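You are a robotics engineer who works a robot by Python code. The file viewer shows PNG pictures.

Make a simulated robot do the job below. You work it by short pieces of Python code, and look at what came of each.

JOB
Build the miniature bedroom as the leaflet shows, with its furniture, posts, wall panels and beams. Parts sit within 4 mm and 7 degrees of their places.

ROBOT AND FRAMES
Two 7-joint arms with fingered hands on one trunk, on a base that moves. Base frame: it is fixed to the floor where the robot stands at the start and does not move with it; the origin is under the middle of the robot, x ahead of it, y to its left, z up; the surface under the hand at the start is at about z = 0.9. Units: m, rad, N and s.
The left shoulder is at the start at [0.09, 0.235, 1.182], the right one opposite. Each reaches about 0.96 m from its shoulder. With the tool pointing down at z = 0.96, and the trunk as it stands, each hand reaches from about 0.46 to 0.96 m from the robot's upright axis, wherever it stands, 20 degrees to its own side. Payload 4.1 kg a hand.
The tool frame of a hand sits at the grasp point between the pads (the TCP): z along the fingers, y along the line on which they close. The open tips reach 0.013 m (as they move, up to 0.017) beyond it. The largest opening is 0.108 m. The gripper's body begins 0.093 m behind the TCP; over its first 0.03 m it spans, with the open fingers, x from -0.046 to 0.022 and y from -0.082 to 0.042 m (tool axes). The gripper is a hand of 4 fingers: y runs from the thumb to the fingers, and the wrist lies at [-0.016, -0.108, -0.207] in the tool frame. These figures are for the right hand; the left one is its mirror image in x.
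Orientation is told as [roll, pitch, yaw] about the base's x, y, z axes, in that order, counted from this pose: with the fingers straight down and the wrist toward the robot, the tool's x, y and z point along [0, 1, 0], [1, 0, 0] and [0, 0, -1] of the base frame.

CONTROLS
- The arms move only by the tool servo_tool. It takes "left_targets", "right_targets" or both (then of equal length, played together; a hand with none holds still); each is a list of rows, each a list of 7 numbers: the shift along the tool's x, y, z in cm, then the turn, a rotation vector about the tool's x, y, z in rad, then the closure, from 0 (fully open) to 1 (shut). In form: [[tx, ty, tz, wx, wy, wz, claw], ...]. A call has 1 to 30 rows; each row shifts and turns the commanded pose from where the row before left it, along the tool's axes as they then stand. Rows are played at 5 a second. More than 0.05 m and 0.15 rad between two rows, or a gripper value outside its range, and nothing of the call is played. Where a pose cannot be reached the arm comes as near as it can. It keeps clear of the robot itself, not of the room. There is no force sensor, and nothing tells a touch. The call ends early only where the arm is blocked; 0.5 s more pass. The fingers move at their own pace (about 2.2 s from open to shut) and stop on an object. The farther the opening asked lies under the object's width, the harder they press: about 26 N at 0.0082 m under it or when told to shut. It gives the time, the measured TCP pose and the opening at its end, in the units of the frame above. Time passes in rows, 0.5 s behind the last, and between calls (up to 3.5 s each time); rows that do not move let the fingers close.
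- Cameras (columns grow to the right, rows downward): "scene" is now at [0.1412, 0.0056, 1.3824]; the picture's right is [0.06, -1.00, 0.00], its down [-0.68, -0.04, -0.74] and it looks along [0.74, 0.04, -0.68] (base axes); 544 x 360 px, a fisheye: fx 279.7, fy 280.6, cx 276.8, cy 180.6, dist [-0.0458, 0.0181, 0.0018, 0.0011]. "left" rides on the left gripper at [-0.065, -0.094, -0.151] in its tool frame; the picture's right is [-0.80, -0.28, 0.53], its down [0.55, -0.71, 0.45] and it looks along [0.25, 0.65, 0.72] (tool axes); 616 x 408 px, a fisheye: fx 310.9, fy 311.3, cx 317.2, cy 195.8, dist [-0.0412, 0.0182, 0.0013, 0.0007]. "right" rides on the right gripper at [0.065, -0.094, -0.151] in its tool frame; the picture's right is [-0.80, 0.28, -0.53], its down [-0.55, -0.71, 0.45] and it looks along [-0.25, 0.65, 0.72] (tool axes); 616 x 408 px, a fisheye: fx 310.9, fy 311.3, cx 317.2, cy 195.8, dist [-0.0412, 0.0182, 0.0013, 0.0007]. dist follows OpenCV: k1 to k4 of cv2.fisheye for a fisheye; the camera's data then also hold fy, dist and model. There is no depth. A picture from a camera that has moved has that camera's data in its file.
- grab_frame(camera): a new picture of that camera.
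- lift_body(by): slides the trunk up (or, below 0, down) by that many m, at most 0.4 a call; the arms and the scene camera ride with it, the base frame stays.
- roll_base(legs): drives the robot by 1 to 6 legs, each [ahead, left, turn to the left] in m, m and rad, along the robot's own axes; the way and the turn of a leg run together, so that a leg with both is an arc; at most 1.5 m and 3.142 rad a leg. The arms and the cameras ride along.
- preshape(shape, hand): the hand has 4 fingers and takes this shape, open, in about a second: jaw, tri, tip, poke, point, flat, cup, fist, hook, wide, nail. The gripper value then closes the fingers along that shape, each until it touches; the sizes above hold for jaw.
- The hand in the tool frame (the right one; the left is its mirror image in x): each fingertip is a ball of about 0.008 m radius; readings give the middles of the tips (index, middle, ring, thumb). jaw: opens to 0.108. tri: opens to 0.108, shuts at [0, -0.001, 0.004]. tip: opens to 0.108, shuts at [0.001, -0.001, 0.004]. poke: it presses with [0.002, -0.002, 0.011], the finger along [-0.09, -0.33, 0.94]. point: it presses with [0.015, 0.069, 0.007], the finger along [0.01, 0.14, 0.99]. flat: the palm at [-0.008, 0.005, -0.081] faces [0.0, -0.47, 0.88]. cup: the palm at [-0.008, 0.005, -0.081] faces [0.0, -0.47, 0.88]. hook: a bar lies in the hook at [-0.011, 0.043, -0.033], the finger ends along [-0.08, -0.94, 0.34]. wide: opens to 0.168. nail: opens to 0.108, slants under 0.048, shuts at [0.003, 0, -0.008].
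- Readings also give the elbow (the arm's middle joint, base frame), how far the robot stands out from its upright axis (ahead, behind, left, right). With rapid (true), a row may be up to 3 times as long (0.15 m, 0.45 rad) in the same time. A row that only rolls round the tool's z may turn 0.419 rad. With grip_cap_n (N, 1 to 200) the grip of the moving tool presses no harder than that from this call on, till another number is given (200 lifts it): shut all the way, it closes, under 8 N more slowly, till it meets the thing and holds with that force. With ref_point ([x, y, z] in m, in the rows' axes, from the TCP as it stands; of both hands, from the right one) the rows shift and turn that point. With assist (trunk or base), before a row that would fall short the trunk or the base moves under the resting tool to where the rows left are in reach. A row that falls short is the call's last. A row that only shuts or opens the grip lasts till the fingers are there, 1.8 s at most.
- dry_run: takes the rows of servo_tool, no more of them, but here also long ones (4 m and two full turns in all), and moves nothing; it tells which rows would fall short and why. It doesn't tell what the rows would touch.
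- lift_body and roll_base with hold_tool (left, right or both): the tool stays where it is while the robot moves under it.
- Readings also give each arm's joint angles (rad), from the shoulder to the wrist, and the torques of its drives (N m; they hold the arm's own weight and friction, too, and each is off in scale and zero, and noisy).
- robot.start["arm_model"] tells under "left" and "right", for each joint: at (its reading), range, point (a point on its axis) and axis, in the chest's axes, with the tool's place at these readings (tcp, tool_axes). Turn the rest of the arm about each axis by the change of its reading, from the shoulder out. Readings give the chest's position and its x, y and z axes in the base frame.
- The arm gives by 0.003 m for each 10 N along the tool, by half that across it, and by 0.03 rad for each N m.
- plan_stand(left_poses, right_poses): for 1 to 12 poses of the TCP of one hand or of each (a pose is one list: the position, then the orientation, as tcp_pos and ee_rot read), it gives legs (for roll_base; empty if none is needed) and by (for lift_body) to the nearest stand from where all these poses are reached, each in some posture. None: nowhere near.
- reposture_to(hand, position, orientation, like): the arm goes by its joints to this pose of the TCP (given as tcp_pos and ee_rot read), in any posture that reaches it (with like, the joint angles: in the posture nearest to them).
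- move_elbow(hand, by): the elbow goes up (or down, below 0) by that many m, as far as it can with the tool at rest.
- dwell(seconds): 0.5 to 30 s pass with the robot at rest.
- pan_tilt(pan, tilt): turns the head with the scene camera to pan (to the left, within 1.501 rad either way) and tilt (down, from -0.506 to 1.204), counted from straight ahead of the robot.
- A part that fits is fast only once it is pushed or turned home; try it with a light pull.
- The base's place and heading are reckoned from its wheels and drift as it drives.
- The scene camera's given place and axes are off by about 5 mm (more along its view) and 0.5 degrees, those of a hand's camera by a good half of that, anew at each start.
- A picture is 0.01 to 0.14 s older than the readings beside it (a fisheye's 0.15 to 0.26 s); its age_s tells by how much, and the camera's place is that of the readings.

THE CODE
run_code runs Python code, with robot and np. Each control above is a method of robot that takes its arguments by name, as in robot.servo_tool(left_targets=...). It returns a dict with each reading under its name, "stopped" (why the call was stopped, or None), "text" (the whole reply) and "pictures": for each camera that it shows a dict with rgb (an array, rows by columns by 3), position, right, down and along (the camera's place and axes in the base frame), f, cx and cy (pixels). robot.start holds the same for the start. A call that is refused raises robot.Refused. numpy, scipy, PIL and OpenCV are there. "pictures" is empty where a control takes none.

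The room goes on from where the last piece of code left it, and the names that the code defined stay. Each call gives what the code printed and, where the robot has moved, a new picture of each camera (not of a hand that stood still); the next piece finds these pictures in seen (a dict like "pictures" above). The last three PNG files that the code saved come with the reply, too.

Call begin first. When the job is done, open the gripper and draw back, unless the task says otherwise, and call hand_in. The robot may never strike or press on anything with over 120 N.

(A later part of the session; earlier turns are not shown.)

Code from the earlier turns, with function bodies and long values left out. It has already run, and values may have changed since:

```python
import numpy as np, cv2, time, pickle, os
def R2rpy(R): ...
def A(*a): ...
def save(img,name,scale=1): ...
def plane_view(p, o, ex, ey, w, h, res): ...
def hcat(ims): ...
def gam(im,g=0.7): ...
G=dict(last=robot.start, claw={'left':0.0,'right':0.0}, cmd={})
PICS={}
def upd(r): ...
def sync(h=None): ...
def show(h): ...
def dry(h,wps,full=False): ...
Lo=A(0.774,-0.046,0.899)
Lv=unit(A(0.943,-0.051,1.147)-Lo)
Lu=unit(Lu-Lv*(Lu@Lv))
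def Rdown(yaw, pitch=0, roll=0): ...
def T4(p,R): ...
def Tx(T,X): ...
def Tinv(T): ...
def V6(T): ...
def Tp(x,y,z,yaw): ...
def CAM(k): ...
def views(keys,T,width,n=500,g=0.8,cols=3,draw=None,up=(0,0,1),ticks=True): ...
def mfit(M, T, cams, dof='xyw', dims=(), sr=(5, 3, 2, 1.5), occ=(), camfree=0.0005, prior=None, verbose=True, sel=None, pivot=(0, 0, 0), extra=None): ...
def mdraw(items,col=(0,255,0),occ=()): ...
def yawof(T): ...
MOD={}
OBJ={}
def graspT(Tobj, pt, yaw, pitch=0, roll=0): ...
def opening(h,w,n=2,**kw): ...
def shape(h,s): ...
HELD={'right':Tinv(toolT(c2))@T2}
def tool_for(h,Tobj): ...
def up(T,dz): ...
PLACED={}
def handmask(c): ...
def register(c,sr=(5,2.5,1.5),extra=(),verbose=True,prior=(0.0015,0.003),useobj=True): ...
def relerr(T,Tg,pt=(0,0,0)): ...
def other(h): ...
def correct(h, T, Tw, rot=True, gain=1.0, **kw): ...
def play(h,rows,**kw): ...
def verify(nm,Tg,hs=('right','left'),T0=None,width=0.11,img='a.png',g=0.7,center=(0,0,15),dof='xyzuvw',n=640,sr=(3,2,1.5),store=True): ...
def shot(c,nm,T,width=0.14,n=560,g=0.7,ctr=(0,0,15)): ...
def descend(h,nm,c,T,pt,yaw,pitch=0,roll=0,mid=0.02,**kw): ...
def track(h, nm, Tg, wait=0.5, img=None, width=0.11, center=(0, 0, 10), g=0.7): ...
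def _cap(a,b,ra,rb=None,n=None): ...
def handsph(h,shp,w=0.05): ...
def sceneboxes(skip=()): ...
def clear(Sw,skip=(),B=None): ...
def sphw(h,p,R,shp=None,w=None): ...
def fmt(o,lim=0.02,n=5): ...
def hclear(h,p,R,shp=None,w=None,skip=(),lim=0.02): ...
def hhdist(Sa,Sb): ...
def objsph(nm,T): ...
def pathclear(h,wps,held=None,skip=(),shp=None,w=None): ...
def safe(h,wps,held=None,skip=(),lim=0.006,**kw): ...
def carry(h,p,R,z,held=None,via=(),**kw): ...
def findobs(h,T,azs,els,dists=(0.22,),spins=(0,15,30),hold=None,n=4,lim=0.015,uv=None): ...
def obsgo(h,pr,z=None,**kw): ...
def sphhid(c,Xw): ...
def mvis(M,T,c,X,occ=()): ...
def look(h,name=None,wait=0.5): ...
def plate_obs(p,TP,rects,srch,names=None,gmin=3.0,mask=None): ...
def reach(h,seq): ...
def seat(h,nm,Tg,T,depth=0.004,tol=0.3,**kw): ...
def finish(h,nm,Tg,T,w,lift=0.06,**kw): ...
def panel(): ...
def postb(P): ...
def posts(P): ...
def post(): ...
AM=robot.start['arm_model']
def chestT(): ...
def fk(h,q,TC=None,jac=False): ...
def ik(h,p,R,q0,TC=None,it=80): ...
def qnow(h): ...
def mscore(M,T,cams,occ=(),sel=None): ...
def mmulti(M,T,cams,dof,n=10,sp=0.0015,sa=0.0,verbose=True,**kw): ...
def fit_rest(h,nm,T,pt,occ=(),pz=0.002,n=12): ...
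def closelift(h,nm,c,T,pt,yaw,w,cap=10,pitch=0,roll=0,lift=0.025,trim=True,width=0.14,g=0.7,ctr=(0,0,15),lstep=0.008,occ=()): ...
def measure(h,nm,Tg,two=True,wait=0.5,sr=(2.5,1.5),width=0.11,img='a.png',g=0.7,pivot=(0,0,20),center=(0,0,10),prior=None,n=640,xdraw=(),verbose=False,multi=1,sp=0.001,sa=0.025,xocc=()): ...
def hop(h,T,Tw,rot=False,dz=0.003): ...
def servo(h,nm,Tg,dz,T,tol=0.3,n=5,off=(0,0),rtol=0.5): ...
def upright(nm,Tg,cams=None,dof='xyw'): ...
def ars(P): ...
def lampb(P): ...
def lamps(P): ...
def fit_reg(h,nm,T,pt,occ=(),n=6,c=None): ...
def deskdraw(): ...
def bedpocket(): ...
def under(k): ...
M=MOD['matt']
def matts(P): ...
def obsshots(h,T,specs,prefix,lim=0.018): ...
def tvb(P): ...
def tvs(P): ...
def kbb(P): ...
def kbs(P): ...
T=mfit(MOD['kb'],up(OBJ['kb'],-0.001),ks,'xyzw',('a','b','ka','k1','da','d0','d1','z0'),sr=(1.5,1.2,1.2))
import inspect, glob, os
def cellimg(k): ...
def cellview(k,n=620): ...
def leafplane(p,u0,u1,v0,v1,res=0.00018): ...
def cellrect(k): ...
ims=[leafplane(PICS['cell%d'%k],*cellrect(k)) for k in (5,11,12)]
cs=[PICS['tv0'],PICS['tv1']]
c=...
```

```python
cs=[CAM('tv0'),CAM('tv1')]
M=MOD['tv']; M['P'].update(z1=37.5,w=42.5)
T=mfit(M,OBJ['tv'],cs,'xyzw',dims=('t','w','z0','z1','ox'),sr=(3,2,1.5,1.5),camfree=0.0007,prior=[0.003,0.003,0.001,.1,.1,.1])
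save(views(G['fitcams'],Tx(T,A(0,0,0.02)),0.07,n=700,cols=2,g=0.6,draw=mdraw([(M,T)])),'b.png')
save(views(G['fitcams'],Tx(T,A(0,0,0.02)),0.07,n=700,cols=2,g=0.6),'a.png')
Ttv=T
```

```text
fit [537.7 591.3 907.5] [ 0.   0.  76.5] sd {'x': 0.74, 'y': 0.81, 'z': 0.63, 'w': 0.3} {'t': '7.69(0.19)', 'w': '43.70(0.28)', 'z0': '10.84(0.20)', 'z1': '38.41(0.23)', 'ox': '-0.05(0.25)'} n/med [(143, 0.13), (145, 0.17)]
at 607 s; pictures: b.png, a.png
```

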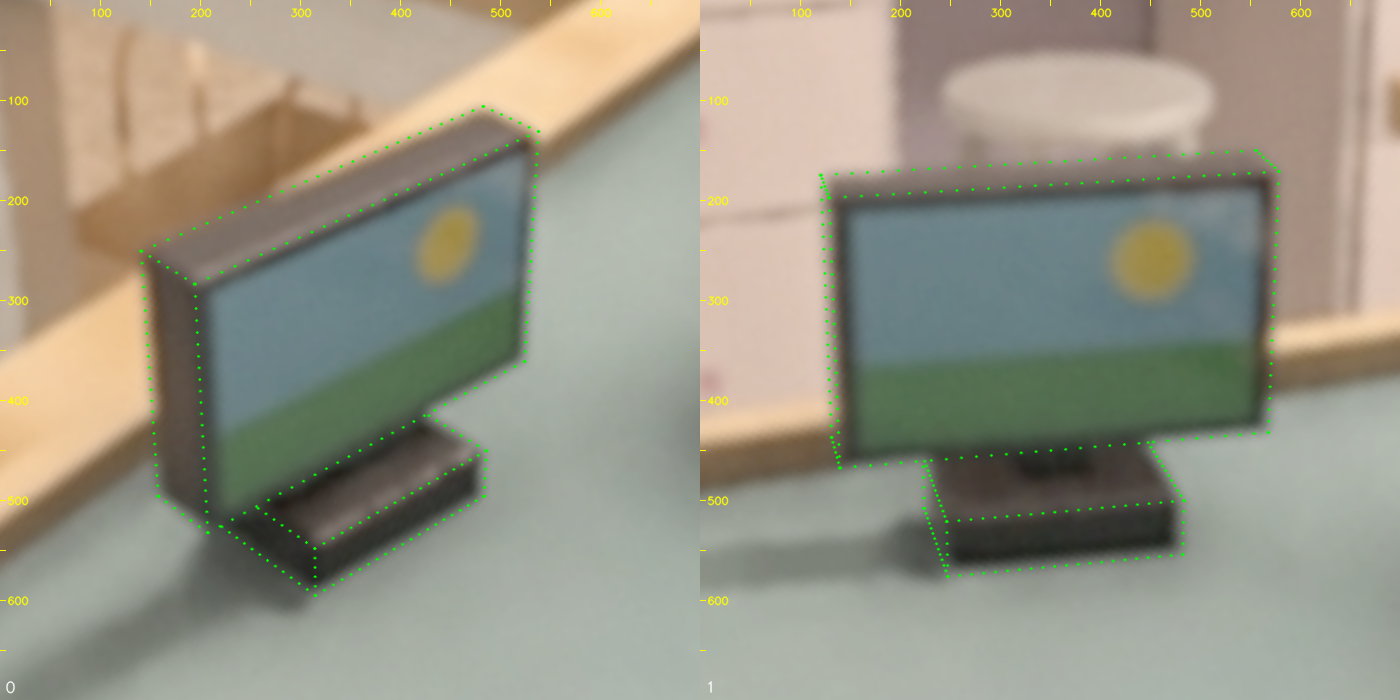

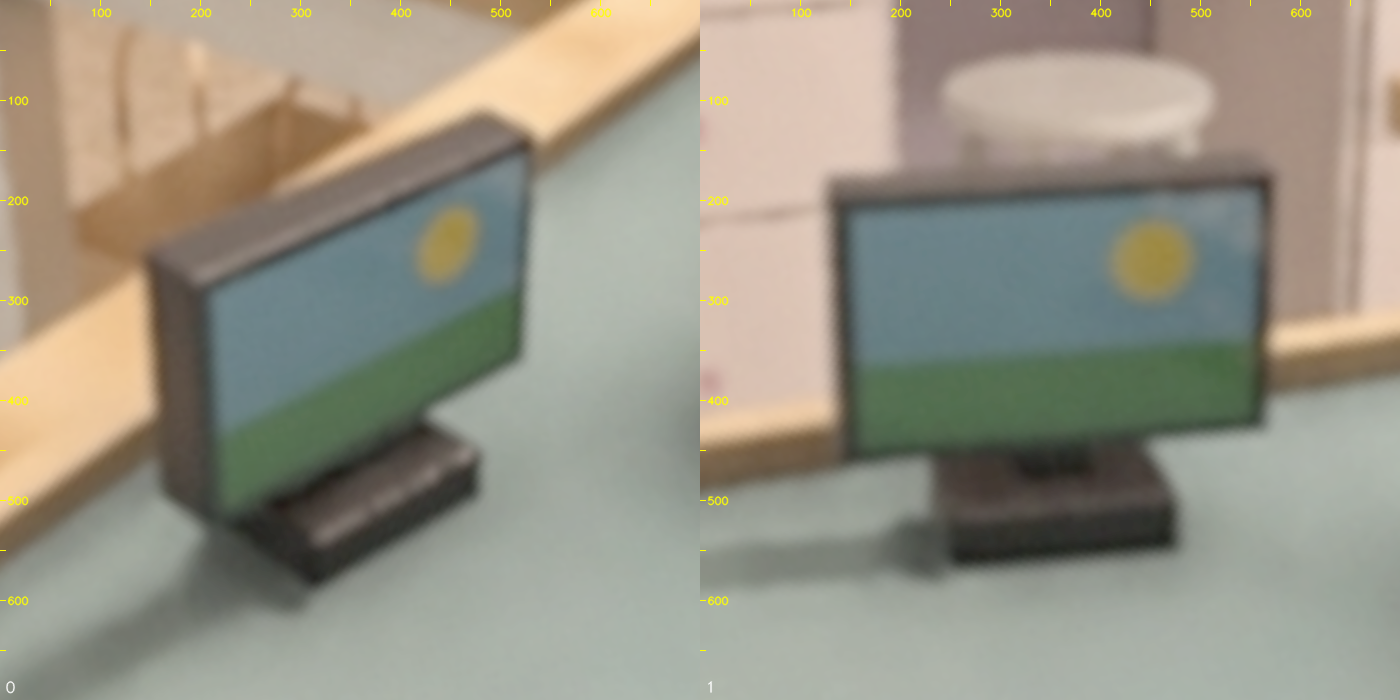

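```python
MOD['tv']['P'].update(t=7.6,w=44,z0=11,z1=38.6,ox=0); OBJ['tv']=Ttv.copy()
h='left'; nm='tv'; pt=(0,0,30)
p,R=graspT(OBJ[nm],pt,yawof(OBJ[nm]))
p0,Ra=G['cmd'][h]
print(qnow(h))
safe(h,[(p0+[0,0,0.09],None),(A(0.52,0.56,1.07),R)],step=0.025,astep=0.1)
shape(h,'tri'); opening(h,0.022)
safe(h,[(p+[0,0,0.035],R,0.015)])
c,T=fit_rest(h,nm,OBJ[nm],pt)
save(shot(c,nm,T,0.12,n=700),'a.png')
print(qnow(h))
```

```text
[-1.161  2.452  0.555  2.114 -2.426  1.751 -0.511]
left clear {}
left pos [0.5227 0.5588 1.0705] rpy(deg) [ -0.1  -0.2 152.8] w 0.0003 | err mm [ 2.7 -1.2  0.5] deg [ 0.2  0.2 -0.2]
left clear {'tv': 18.6}
left hand would fall short: row 1, 2 (row 1: joint 1, 2 at its end (1 is at the shoulder); short by 0.016 m and 0.0 rad; another posture of the arm reaches the last pose; with assist the robot looks for a place from which the rows are in reach)
left fingertips at the last pose, as now bent (base frame): [[0.528, 0.606, 0.973], [0.519, 0.589, 0.973], [0.535, 0.561, 1.037], [0.558, 0.579, 0.974]]
Traceback (most recent call last):
  File "code119", line 9, in <module>
    safe(h,[(p+[0,0,0.035],R,0.015)])
    ~~~~^^^^^^^^^^^^^^^^^^^^^^^^^^^^^
RuntimeError: reach
at 615 s; pictures: scene, left
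```

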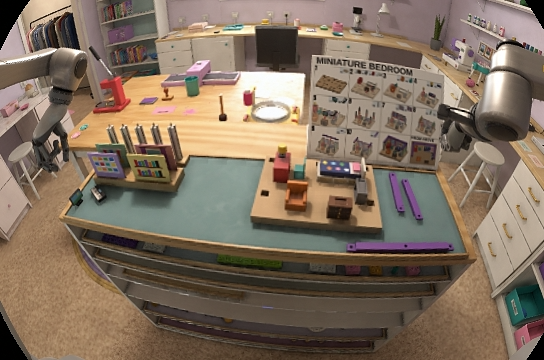

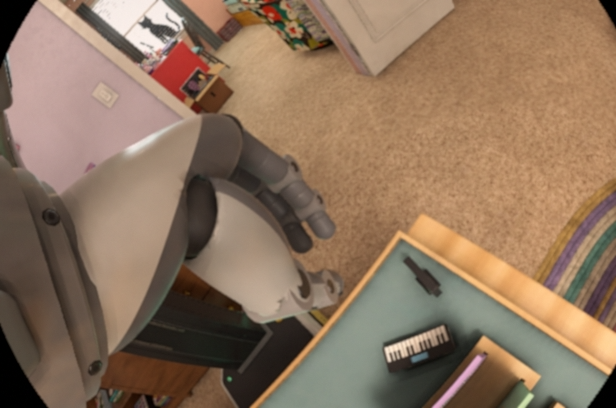

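```python
print(qnow(h),G['last']['left_elbow']); print(np.array(AM['left']['range']).T)
p,R=graspT(OBJ[nm],pt,0)
print(dry(h,[(A(0.52,0.56,1.07),R),(p+[0,0,0.035],R),(p,R)]))
```

```text
[-1.063  2.546  0.616  1.042 -1.089  1.854 -0.649] [0.2852, 0.4828, 1.3593]
[[-1.1519 -0.4014 -2.5656  0.0349 -2.8623 -2.0071 -3.002 ]
 [ 2.9671  2.5656  2.5656  2.5133  2.8623  2.0071  3.002 ]]
every row is in reach
left fingertips at the last pose, as now bent (base frame): [[0.553, 0.606, 0.938], [0.535, 0.611, 0.938], [0.512, 0.588, 1.002], [0.534, 0.57, 0.939]]
at 615 s; pictures: scene
```

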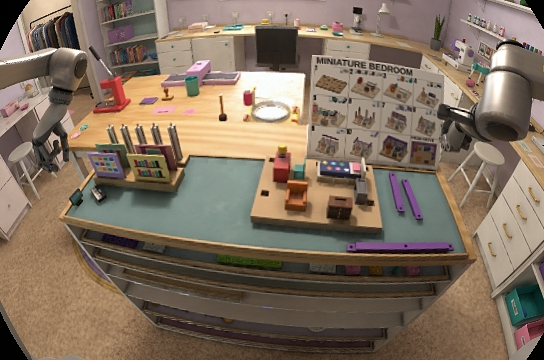

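```python
print(robot.start['left_joint angles'])
Tg=PLACED['dresser']@Tp(0,0,0.040,0)
pg,Rg=graspT(Tg,pt,0)
seq=[(A(0.52,0.56,1.07),R),(p+[0,0,0.035],R),(p,R),(p+[0,0,0.1],R),(A(0.5,0.3,1.07),Rdown(35)),(pg+[0,0,0.05],Rg),(pg,Rg)]
r=dry(h,seq,True); print(r['text']); print(r.keys())
for k in ['lf0','lf3','lc0','lc5','tv0','tv1']: print(k,PICS[k].get('q'))
```

```text
[1.215, 1.48, -0.3, 1.991, -1.569, 1.82, -2.347]
left hand would fall short: row 6, 7 (row 6: joint 1, 2 at its end (1 is at the shoulder); short by 0.313 m and 0.541 rad; another posture of the arm reaches the last pose; with assist the robot looks for a place from which the rows are in reach)
left fingertips at the last pose, as now bent (base frame): [[0.558, -0.123, 0.996], [0.56, -0.104, 0.996], [0.535, -0.085, 1.06], [0.52, -0.109, 0.997]]
dict_keys(['stopped', 'text', 'left hand would fall short', 'left fingertips at the last pose, as now bent (base frame)', 'pictures'])
lf0 [1.819, 1.909, -2.054, 1.606, -1.443, 0.892, -2.789]
lf3 [1.78, 1.326, -2.059, 1.485, -1.159, 1.808, -0.035]
lc0 [1.766, 0.766, -1.169, 1.581, -1.658, 1.756, -1.628]
lc5 [2.073, 0.466, -1.686, 2.023, -1.724, 1.628, -0.012]
tv0 [-0.588, 1.459, 0.501, 2.063, -2.787, 1.021, -1.84]
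tv1 [-1.161, 2.452, 0.555, 2.114, -2.426, 1.751, -0.511]
at 615 s; pictures: scene
```

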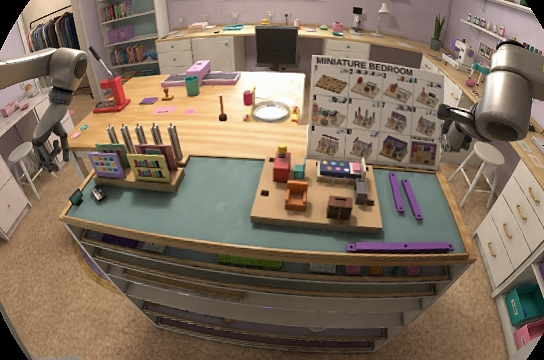

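```python
pf=A(0.5,0.5,1.16); Rf=Rdown(60)
q1,e,mg,P=ik(h,pf,Rf,[1.78, 1.326, -2.059, 1.485, -1.159, 1.808, -0.035]); print(q1,e,mg,P[3])
q0,e,mg,P=ik(h,pf,Rf,qnow(h)); print(q0,e,mg,P[3])
for s in np.linspace(0,1,9):
    T,P=fk(h,q0+(q1-q0)*s); print(np.round(s,2),T[:3,3],P[3],P[5])
print(dry(h,[(pf,Rf)]))
```

```text
[ 1.8597  1.7846 -1.5007  1.8681 -1.8082  1.7088 -1.7272] 2.8840196842350433e-16 0.29835155051493856 [0.1514 0.5872 1.3262]
[-0.2246  2.2325  0.3545  1.7607 -1.5546  1.3981 -1.7206] 3.4446751572207107e-16 0.33315940963092316 [0.126  0.5379 1.4026]
0.0 [0.5  0.5  1.16] [0.126  0.5379 1.4026] [0.4319 0.4144 1.3669]
0.12 [0.4796 0.5347 1.1701] [0.0974 0.5519 1.3901] [0.4112 0.4452 1.3754]
0.25 [0.4645 0.557  1.1687] [0.0793 0.5661 1.3709] [0.3966 0.4693 1.3749]
0.38 [0.4576 0.5668 1.16  ] [0.0729 0.579  1.3492] [0.3903 0.4844 1.3685]
0.5 [0.4592 0.565  1.1492] [0.0776 0.5893 1.3291] [0.3924 0.4888 1.3602]
0.62 [0.4673 0.5539 1.1411] [0.0915 0.5957 1.3146] [0.401  0.4824 1.3539]
0.75 [0.479  0.5367 1.1391] [0.1113 0.5976 1.3085] [0.4129 0.4662 1.3522]
0.88 [0.4908 0.5175 1.1452] [0.1327 0.5947 1.3124] [0.4243 0.4424 1.3566]
1.0 [0.5  0.5  1.16] [0.1514 0.5872 1.3262] [0.4319 0.4144 1.3669]
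every row is in reach
left fingertips at the last pose, as now bent (base frame): [[0.52, 0.509, 1.157], [0.503, 0.519, 1.157], [0.475, 0.504, 1.221], [0.492, 0.481, 1.158]]
at 615 s; pictures: scene
```

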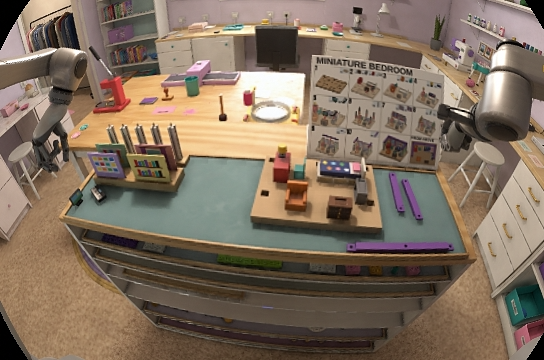

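```python
safe(h,[(pf,Rf)],step=0.025,astep=0.1)
r=upd(robot.reposture_to(hand=h,position=[float(x) for x in pf],orientation=[float(x) for x in R2rpy(Rf)],like=[float(x) for x in q1]))
print(r['text'][:600]); sync(h); G['cmd'][h]=(pf,Rf); show(h); print(qnow(h),G['last']['left_elbow'],G['last']['chest position'])
print(dry(h,seq))
```

```text
left clear {}
left pos [0.5019 0.4967 1.1616] rpy(deg) [ 0.5 -0.3 59.6] w 0.0238 | err mm [ 1.9 -3.3  1.6] deg [ 0.5  0.3 -0.4]
time_s: 623.4
left_tcp_pos: [0.5006, 0.5001, 1.1589]
left_ee_rot: [0.0, 0.0, 1.051]
left_gripper_width: 0.0238
left_shape: tri
left_fingertips: [[-0.0084, 0.0195, 0.0039], [0.0102, 0.0179, 0.0039], [0.0265, -0.0079, -0.06], [0.0011, -0.0198, 0.0028]]
left_joint angles: [1.765, 1.792, -1.386, 1.878, -1.812, 1.73, -1.726]
left_joint torques: [12.65, -1.63, 8.89, -3.14, 0.01, -0.1, -0.03]
left_elbow: [0.1487, 0.5871, 1.3234]
right_tcp_pos: [0.557, -0.3213, 1.096]
right_ee_rot: [0.007, -0.171, -0.348]
right_gripper_width: 0.0002
right_shape: fist
right_fingertips: [[0.0086, 0.0108, -0.0168], [-0.0
left pos [0.5006 0.5001 1.1589] rpy(deg) [ 0.   0.  60.2] w 0.0238 | err mm [ 0.6  0.1 -1.1] deg [0.  0.  0.2]
[ 1.765  1.792 -1.386  1.878 -1.812  1.73  -1.726] [0.1487, 0.5871, 1.3234] [0.0031, -0.0002, 1.1686]
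every row is in reach
left fingertips at the last pose, as now bent (base frame): [[0.559, -0.121, 0.998], [0.56, -0.102, 0.998], [0.535, -0.083, 1.062], [0.521, -0.108, 0.999]]
at 623 s; pictures: scene, left
```

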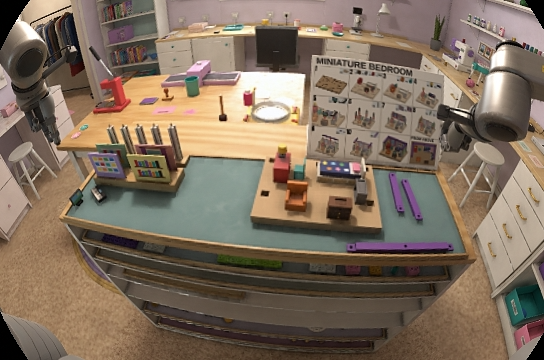

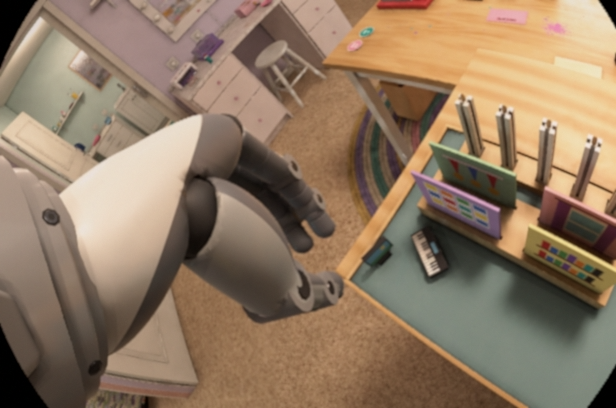

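```python
p,R=graspT(OBJ[nm],pt,0)
safe(h,[(p+[0,0,0.10],R),(p+[0,0,0.03],R,0.015)],step=0.025,astep=0.1)
c,T=fit_rest(h,nm,OBJ[nm],pt)
save(shot(c,nm,T,0.12,n=700),'a.png')
print(qnow(h))
```

```text
left clear {'tv': 19.0}
left pos [0.5381 0.5912 0.9707] rpy(deg) [ 0.3  0.  76.3] w 0.0238 | err mm [ 0.4 -0.1 -0.5] deg [ 0.1  0.3 -0.2]
multi [53, 53, 53, 53, 53, 53, 53, 48, 39, 38, 31, 31] [537.2 592.  907.1] [ 0.   0.  76.2]
  grasp point in tool [ 2.   1.3 30.6]
[ 1.45   1.679 -1.592  1.691 -1.976  1.41  -1.419]
at 627 s; pictures: scene, left, a.png
```

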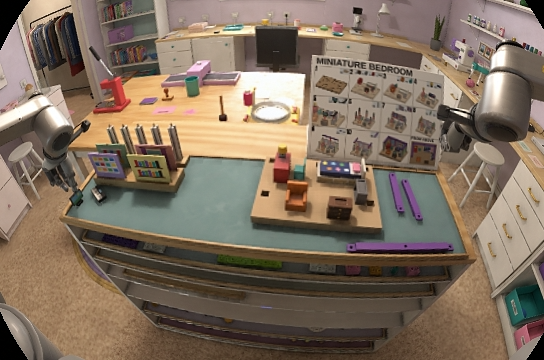

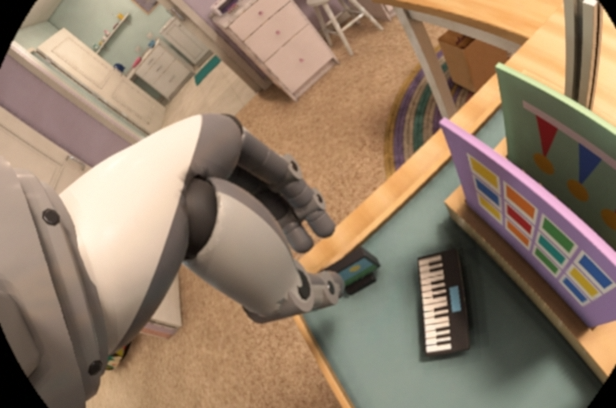

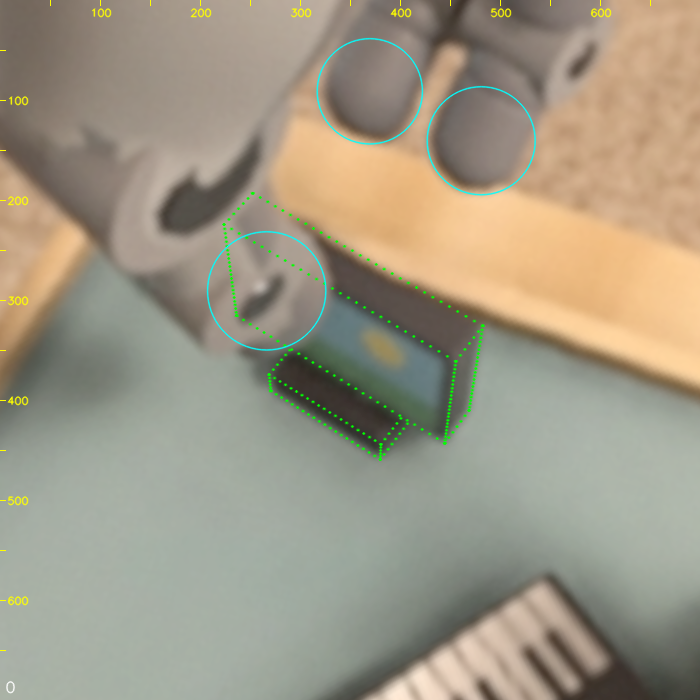

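```python
c,T=descend(h,nm,c,T,pt,0,mid=0.015)
closelift(h,nm,c,T,pt,0,0.0076,cap=8,lift=0.025,width=0.1,ctr=(0,0,20))
print(np.round(V6(Tinv(T4(*graspT(np.eye(4),pt,0)))@Tinv(HELD[h]))*([1000]*3+[57.3]*3),1))
```

```text
multi [41, 41, 40, 40, 39, 38, 30, 29, 28, 20, 19, 7] [536.1 590.5 907.6] [ 0.   0.  76.5]
  grasp point in tool [-0.3 -0.2 -1.4]
  tips in obj [[19.7, -8.0, 28.5], [18.0, 10.6, 28.4], [-7.9, 27.0, 92.2], [-19.6, 1.3, 29.5]]
  width 0.0055
multi [27, 26, 26, 25, 24, 24, 23, 23] [536.9 595.6 908.5] [ 0.1 -0.5 75.6]
  tips in obj [[10.2, -9.4, 28.7], [7.7, 10.0, 29.2], [-5.7, 27.1, 104.2], [-11.0, -0.4, 29.8]]
multi [33, 32, 30, 29, 29, 29] [536.7 594.5 932.2] [ 0.9 -1.1 77.7]
  slip [ 0.3  0.2 -0.3  0.4 -0.8  2.1] width 0.0048
[ 0.2 -1.2  0.6  1.3 -0.6  1.6]
at 634 s; pictures: scene, left, b.png
```

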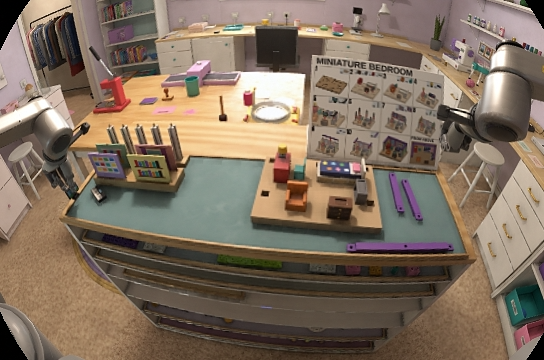

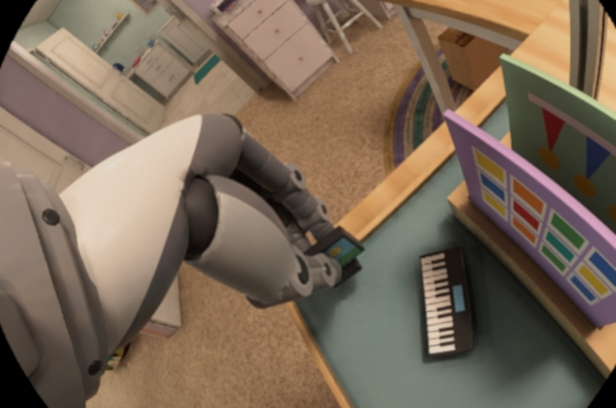

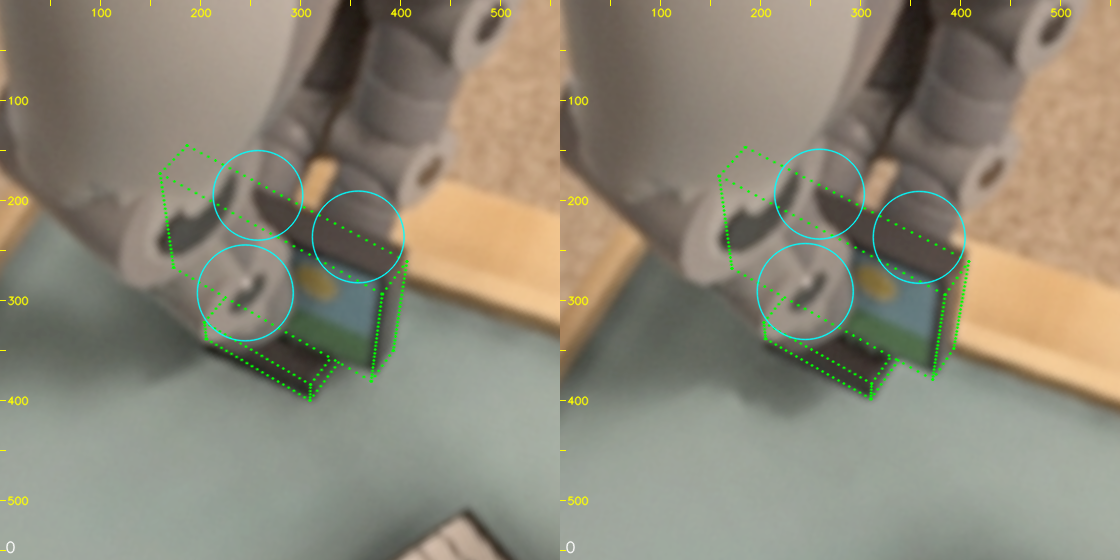

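```python
Tg=PLACED['dresser']@Tp(0,0,0.040,0)
print(V6(Tg),MOD['dresser']['P'])
p,R=tool_for(h,up(Tg,0.02))
print(hclear(h,p,R,skip=('tv',)))
obs=findobs('right',Tg[:3,3]+[0,0,0.01],(85,70,55),(30,35,22),(0.22,0.2),spins=(15,0,30),hold=(p,R),n=4)
carry(h,p,R,1.06,held=nm,via=[(A(0.5,0.3,1.06),Rdown(35))])
```

```text
[ 0.5409 -0.1105  0.9686 -0.0013  0.0003 -0.0945] {'a': 30, 'b': 50, 'h': 44, 'rx': 0, 'ry': 0, 'ra': 17.4, 'rb': 25.4}
{}
(85, 30, 0.22, 15) cl 59 hh 53 tcp [ 0.654 -0.174  1.033] rpy [ -7. -38.  71.] wrist [ 0.578 -0.372  1.132] cam [ 0.524 -0.3    1.089] zmin 1.005
(85, 35, 0.22, 15) cl 65 hh 50 tcp [ 0.655 -0.169  1.038] rpy [ -8. -33.  72.] wrist [ 0.579 -0.358  1.154] cam [ 0.525 -0.29   1.105] zmin 1.013
(85, 22, 0.22, 15) cl 51 hh 58 tcp [ 0.653 -0.181  1.025] rpy [ -4. -45.  70.] wrist [ 0.576 -0.391  1.095] cam [ 0.523 -0.314  1.061] zmin 0.991
(70, 30, 0.22, 15) cl 66 hh 57 tcp [ 0.634 -0.201  1.033] rpy [ -7. -38.  56.] wrist [ 0.509 -0.373  1.132] cam [ 0.476 -0.29   1.089] zmin 1.005
left clear {'held-dresser': 16.0}
left pos [ 0.5394 -0.1111  1.0225] rpy(deg) [-0.8  1.5 -7.2] w 0.0064 | err mm [-0.4 -0.9  0.8] deg [-0.   0.2 -0.2]
at 643 s; pictures: scene, left
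```

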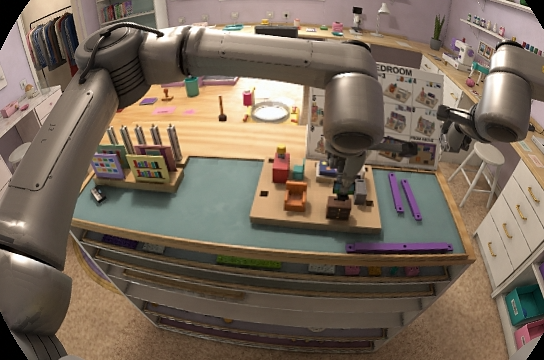

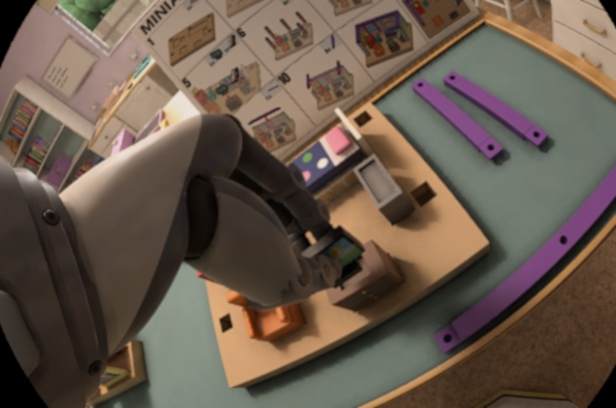

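```python
obsgo('right',obs[0])
T=measure(h,nm,Tg,multi=6,width=0.1,center=(0,0,15),xdraw=(under('dresser'),))
print(qnow('right'))
```

```text
right clear {}
right pos [ 0.6514 -0.1766  1.032 ] rpy(deg) [ -6.7 -38.   71. ] w 0.0002 | err mm [-2.7 -2.7 -1.4] deg [ 0.5  0.  -0.2]
multi [152, 93, 90, 88, 65, 65] [ 536.  -111.7  992.5] [-0.7  4.1 -2.9]
tv vs goal [-4.79 -1.74 23.87 -0.75  4.05  2.53] | slip [-3.8 -0.9  2.8 -1.   4.2  2.7]
Traceback (most recent call last):
  File "code127", line 3, in <module>
    T=measure(h,nm,Tg,multi=6,width=0.1,center=(0,0,15),xdraw=(under('dresser'),))
  File "code20", line 12, in views
    if draw: draw(im,v)
             ~~~~^^^^^^
  File "code33", line 27, in d
    for f in ds: f(im,v)
                 ~^^^^^^
TypeError: 'tuple' object is not callable
at 647 s; pictures: scene, right
```

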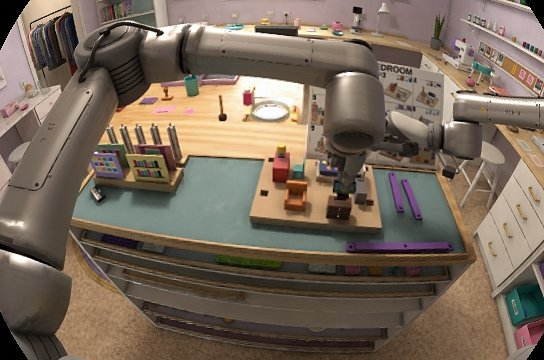

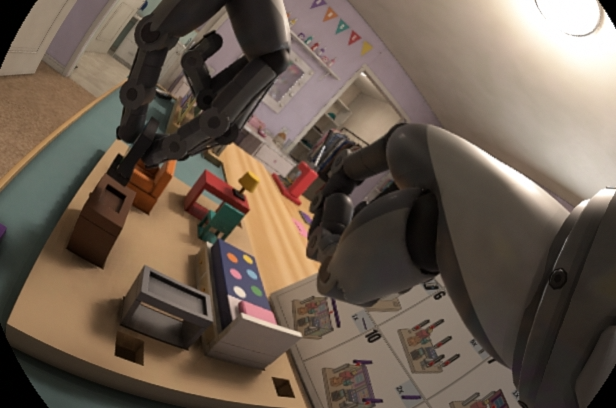

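```python
T=measure(h,nm,Tg,multi=8,width=0.1,center=(0,0,10),xdraw=under('dresser'),g=0.55)
```

```text
multi [153, 153, 153, 152, 152, 151, 151, 148] [ 535.9 -112.1  992.7] [-1.3  3.7 -2.9]
tv vs goal [-4.85 -2.11 24.02 -1.32  3.68  2.53] | slip [ 0.1 -0.2 -0.  -0.6 -0.3 -0. ]
at 647 s; pictures: scene, a.png
```

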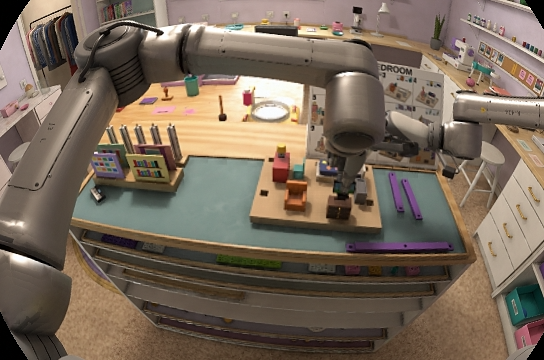

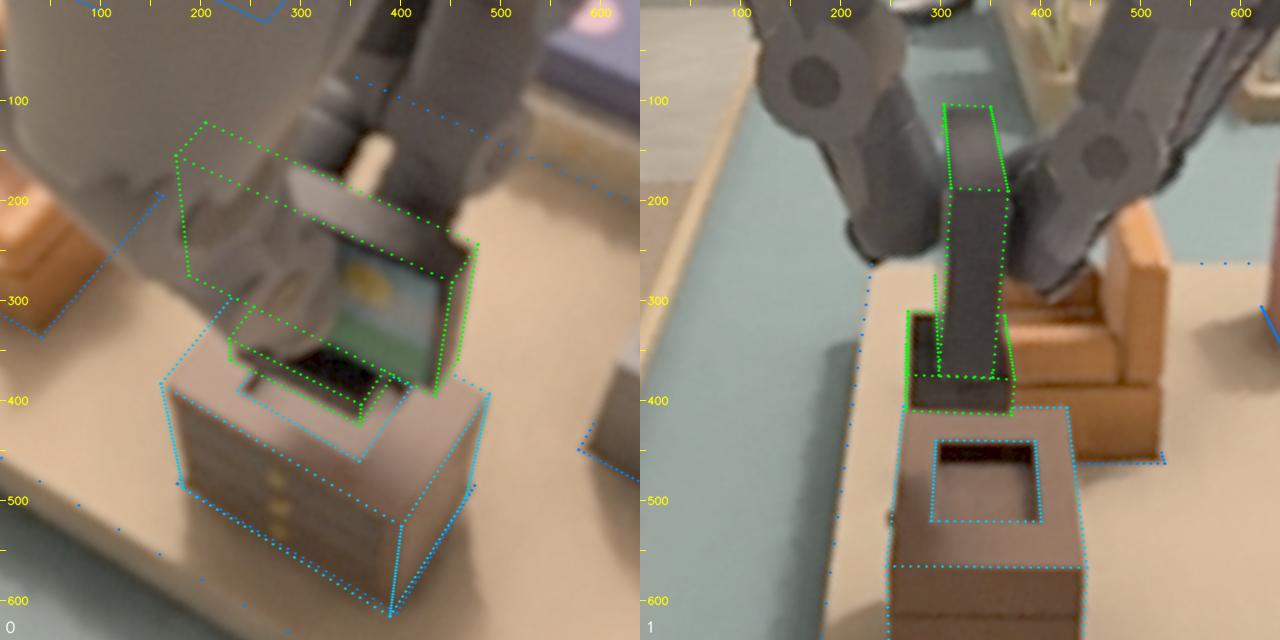

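```python
T=seat(h,nm,Tg,T,depth=0.004,multi=3,width=0.09,center=(0,0,12),xdraw=under('dresser'),g=0.55)
```

```text
multi [128, 128, 127] [ 541.8 -110.4  977.9] [-0.4 -0.7 -5.8]
tv vs goal [ 0.83  0.17  9.27 -0.36 -0.7  -0.37] | slip [ 0.8 -0.2 -0.3 -0.2 -0.8 -0.3]
multi [131, 127, 126] [ 539.9 -109.9  979.5] [ 0.1  0.8 -5.3]
tv vs goal [-1.07  0.5  10.88  0.2   0.84  0.14] | slip [-0.6  0.1  0.2  0.1  0.9 -0. ]
multi [143, 142, 139] [ 540.6 -111.6  979.6] [-0.1  0.5 -5.2]
tv vs goal [-0.26 -1.14 10.97  0.01  0.5   0.21] | slip [-0.1  0.   0.1  0.2  0.2  0.1]
tv tracked [-0.28  0.34  4.94  0.    0.49  0.2 ]
tv tracked [1.15 0.2  5.96 0.   0.51 0.21]
tv tracked [ 0.45 -0.19  5.87  0.19 -0.14 -0.28]
tv tracked [-0.57  0.4   6.25  0.21 -0.18 -0.27]
tv tracked [-0.18 -0.22  5.97  0.17 -0.1  -0.29]
multi [106, 104, 91] [ 539.9 -110.5  969.6] [-1.   1.7 -5.2]
tv vs goal [-0.99 -0.08  1.01 -0.88  1.68  0.21] | slip [-0.8 -0.4 -0.2 -1.1  1.8  0.5]
at 660 s; pictures: scene, left, a.png
```

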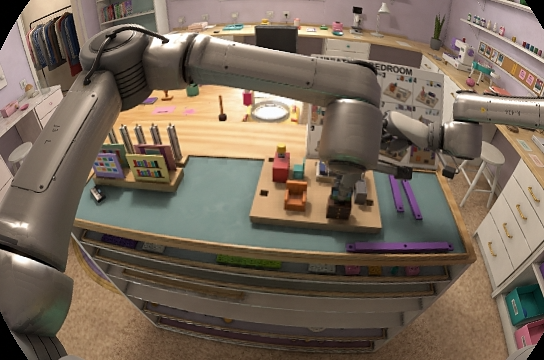

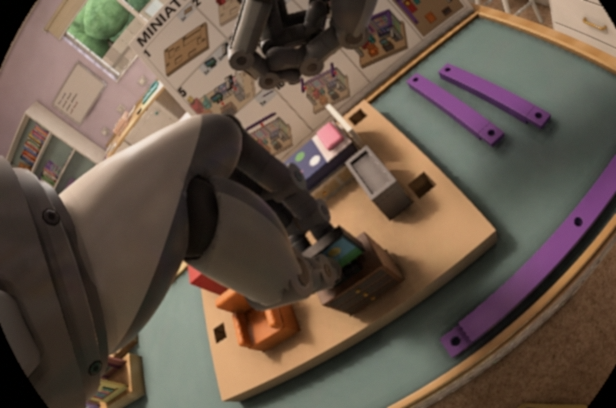

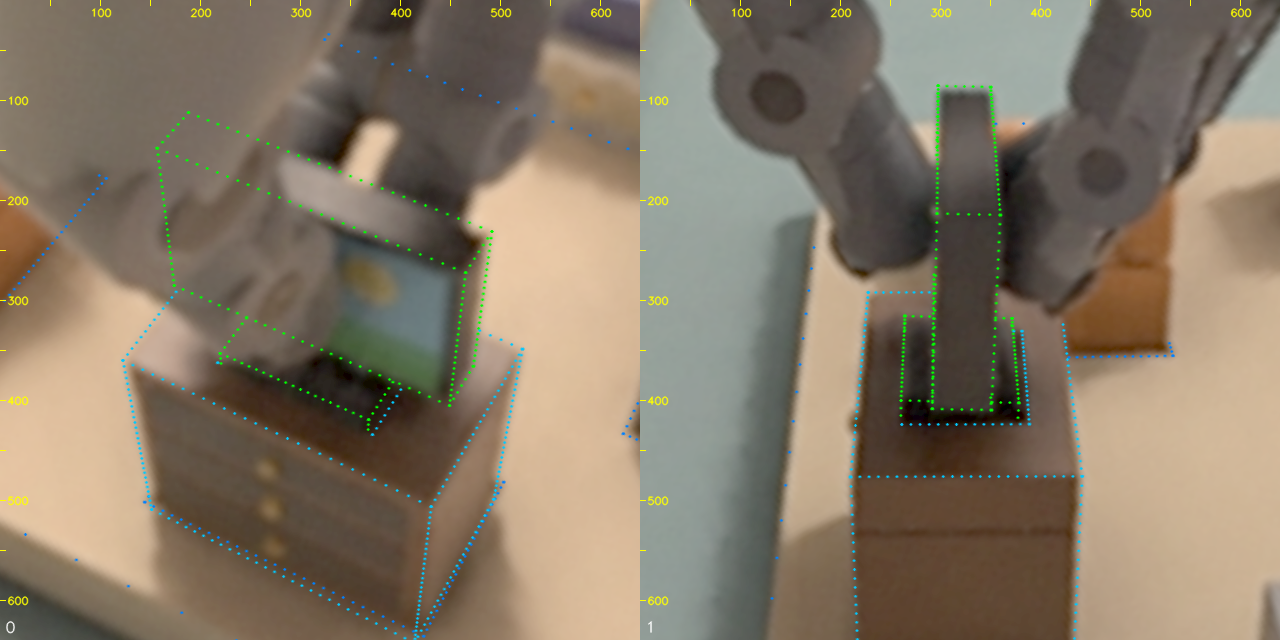

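```python
finish(h,nm,Tg,T,0.024,lift=0.05,width=0.09,center=(0,0,12),g=0.55)
upright(nm,Tg)
```

```text
tv tracked [-0.97 -0.2   0.1  -0.88  1.73  0.2 ]
tv final vs goal [ 0.72  0.33 -0.47  0.3  -1.46  0.3 ]
tv upright [-0.27  0.05  0.   -0.   -0.    0.88]
at 665 s; pictures: scene, left, a.png
```

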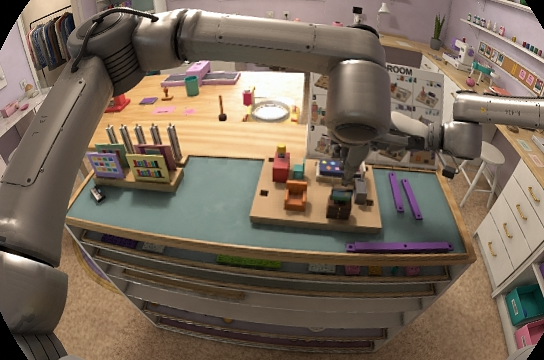

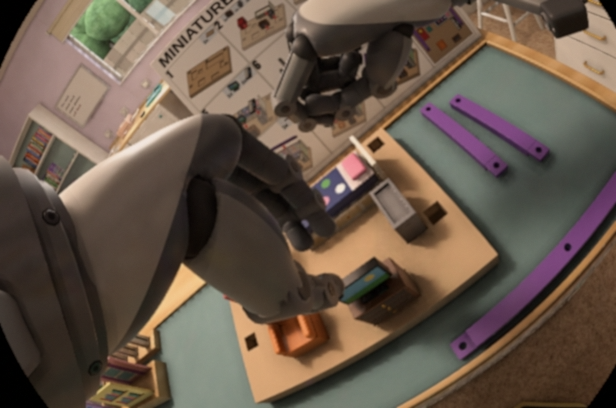

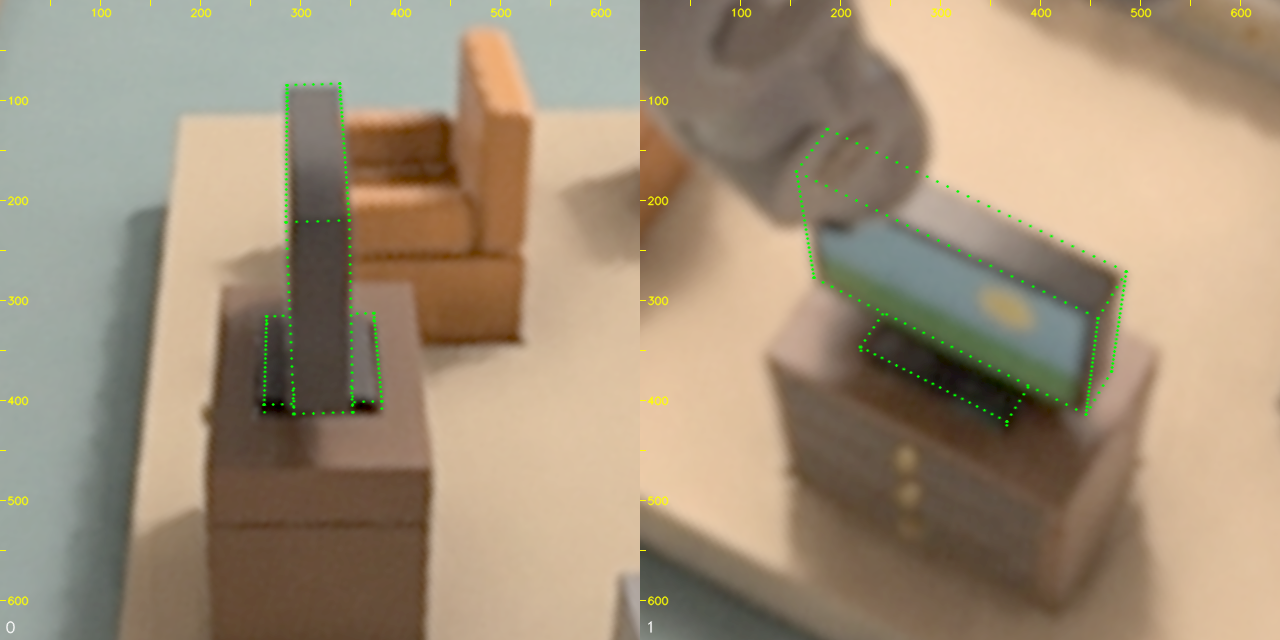

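```python
print(qnow('right'))
safe('right',[(A(0.62,-0.25,1.09),Rdown(45,-35)),(A(0.56,-0.45,1.09),Rdown(-30,-10))],step=0.025,astep=0.1)
print(qnow('right'))
nm='kb'; pt=(0,0,9.5)
OBJ['kb'][2,3]=0.9077
p,R=graspT(OBJ[nm],pt,90)
print(hclear(h,p,R,'tri',0.04,skip=('kb',)))
opening(h,0.042)
carry(h,p+[0,0,0.03],R,1.08,via=[(A(0.5,0.25,1.08),Rdown(60))])
c,T=fit_rest(h,nm,OBJ[nm],pt)
save(shot(c,nm,T,0.12,n=700),'a.png')
print(qnow(h))
```

```text
[ 1.826  1.257 -2.066  1.655 -2.517 -0.597 -2.119]
right clear {}
right pos [ 0.5583 -0.4524  1.0861] rpy(deg) [  0.7 -10.  -30.1] w 0.0002 | err mm [-1.7 -2.4 -3.9] deg [ 0.6 -0.3  0. ]
[ 2.253  1.751 -2.154  2.03  -1.993  1.131 -1.836]
{'mat': 0.8, 'rack': 7.7, 'purp': 7.8}
left clear {'purp': 7.7, 'rack': 19.8}
left pos [0.5759 0.5323 0.9496] rpy(deg) [  0.3  -0.2 145.6] w 0.0409 | err mm [ 2.6  0.7 -1.3] deg [-0.1  0.4 -0.3]
multi [27, 27, 27, 27, 26, 22, 22, 22, 22, 21, 20, 17] [573.1 531.4 907.7] [ 0.   0.  56.9]
  grasp point in tool [ 1.4  1.6 28.6]
[ 1.662  1.218 -2.054  1.121 -1.346  1.758 -0.534]
at 680 s; pictures: scene, right, left, a.png
```

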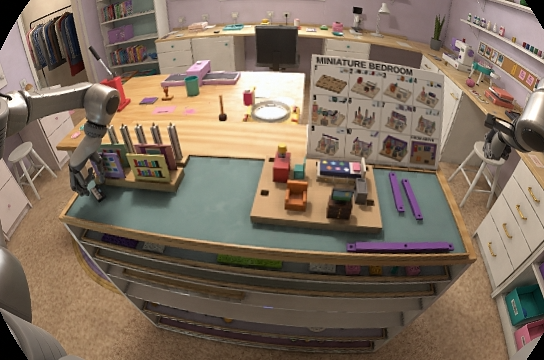

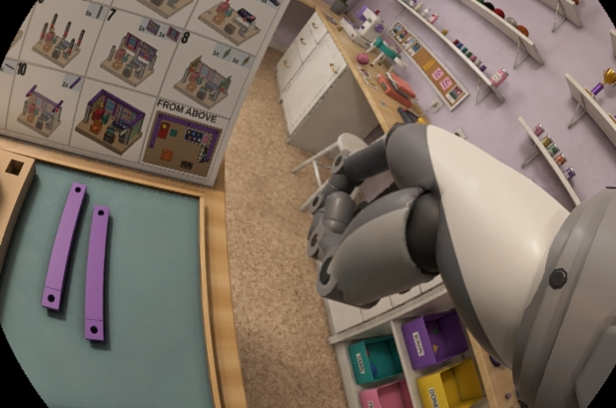

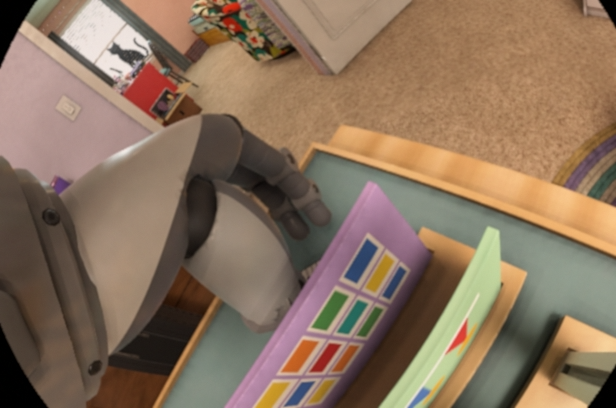

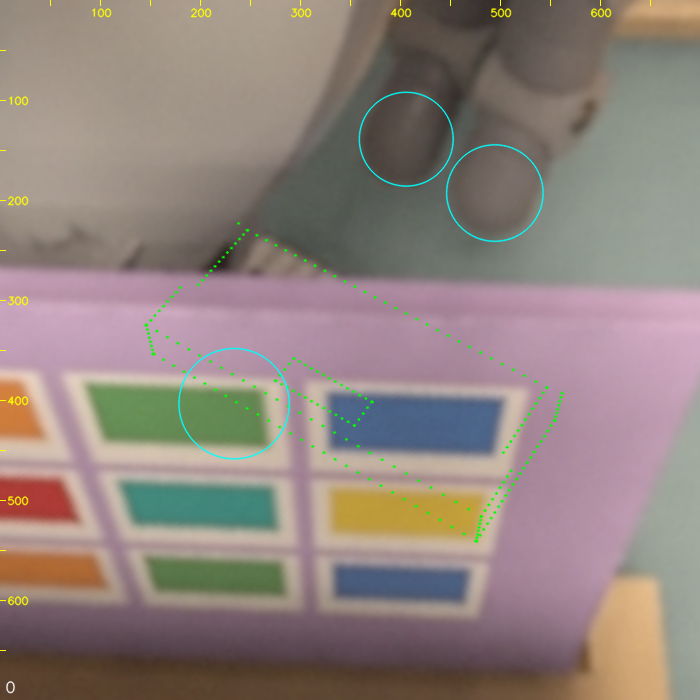

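```python
obs=findobs('right',A(0.585,0.52,0.95),(85,75,65),(15,25,35),(0.26,0.30),spins=(15,0,30),n=6)
for s in (0,-6,-10):
    print(s,hclear(h,*graspT(OBJ['kb'],(s,0,9.5),90),'tri',0.04,skip=('kb',)))
```

```text
(85, 15, 0.3, 30) cl 16 hh 40 tcp [0.682 0.376 1.039] rpy [-25. -54.  91.] wrist [0.61  0.155 1.067] cam [0.56  0.231 1.028] zmin 0.992
(75, 25, 0.3, 15) cl 24 hh 41 tcp [0.665 0.363 1.034] rpy [ -5. -42.  60.] wrist [0.554 0.174 1.114] cam [0.515 0.257 1.077] zmin 1.002
(75, 35, 0.3, 0) cl 23 hh 33 tcp [0.666 0.362 1.029] rpy [  5. -28.  47.] wrist [0.559 0.198 1.158] cam [0.521 0.283 1.122] zmin 1.008
(65, 35, 0.3, 0) cl 24 hh 45 tcp [0.638 0.35  1.029] rpy [  5. -28.  37.] wrist [0.504 0.207 1.158] cam [0.481 0.297 1.122] zmin 1.008
0 {'mat': 0.8, 'rack': 7.7, 'purp': 7.8}
-6 {'mat': 0.8, 'purp': 10.7, 'rack': 10.7}
-10 {'mat': 0.8, 'purp': 11.3, 'rack': 12.8}
at 680 s; pictures: scene
```

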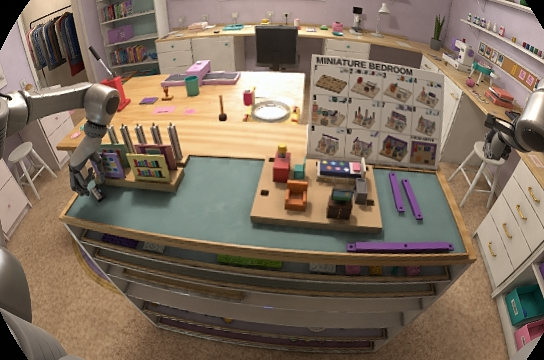

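```python
obs=findobs('right',A(0.585,0.52,0.95),(80,),(22,28),(0.37,),spins=(15,0),n=2,lim=0.03)
obsgo('right',obs[0])
c2=look('right','kbobs0')
save(views([c2],A(0.59,0.52,0.97),0.2,n=800,cols=1,g=0.6,draw=mdraw([(MOD['kb'],OBJ['kb']),(MOD['purp'],OBJ['purp']),(MOD['yel'],OBJ['yel'])])),'a.png')
print(qnow('right'))
```

```text
(80, 22, 0.37, 15) cl 45 hh 84 tcp [0.667 0.303 1.053] rpy [ -4. -45.  65.] wrist [0.572 0.101 1.122] cam [0.525 0.182 1.089] zmin 1.019
(80, 28, 0.37, 15) cl 59 hh 62 tcp [0.669 0.315 1.073] rpy [ -6. -40.  66.] wrist [0.575 0.121 1.165] cam [0.528 0.198 1.124] zmin 1.043
right clear {}
right pos [0.664  0.3018 1.0565] rpy(deg) [ -3.9 -45.9  64.4] w 0.0002 | err mm [-2.8 -1.2  3.5] deg [0.6 0.  0. ]
[ 1.576  0.349 -1.312  1.381 -2.805  0.276 -1.913]
at 687 s; pictures: scene, right, a.png
```

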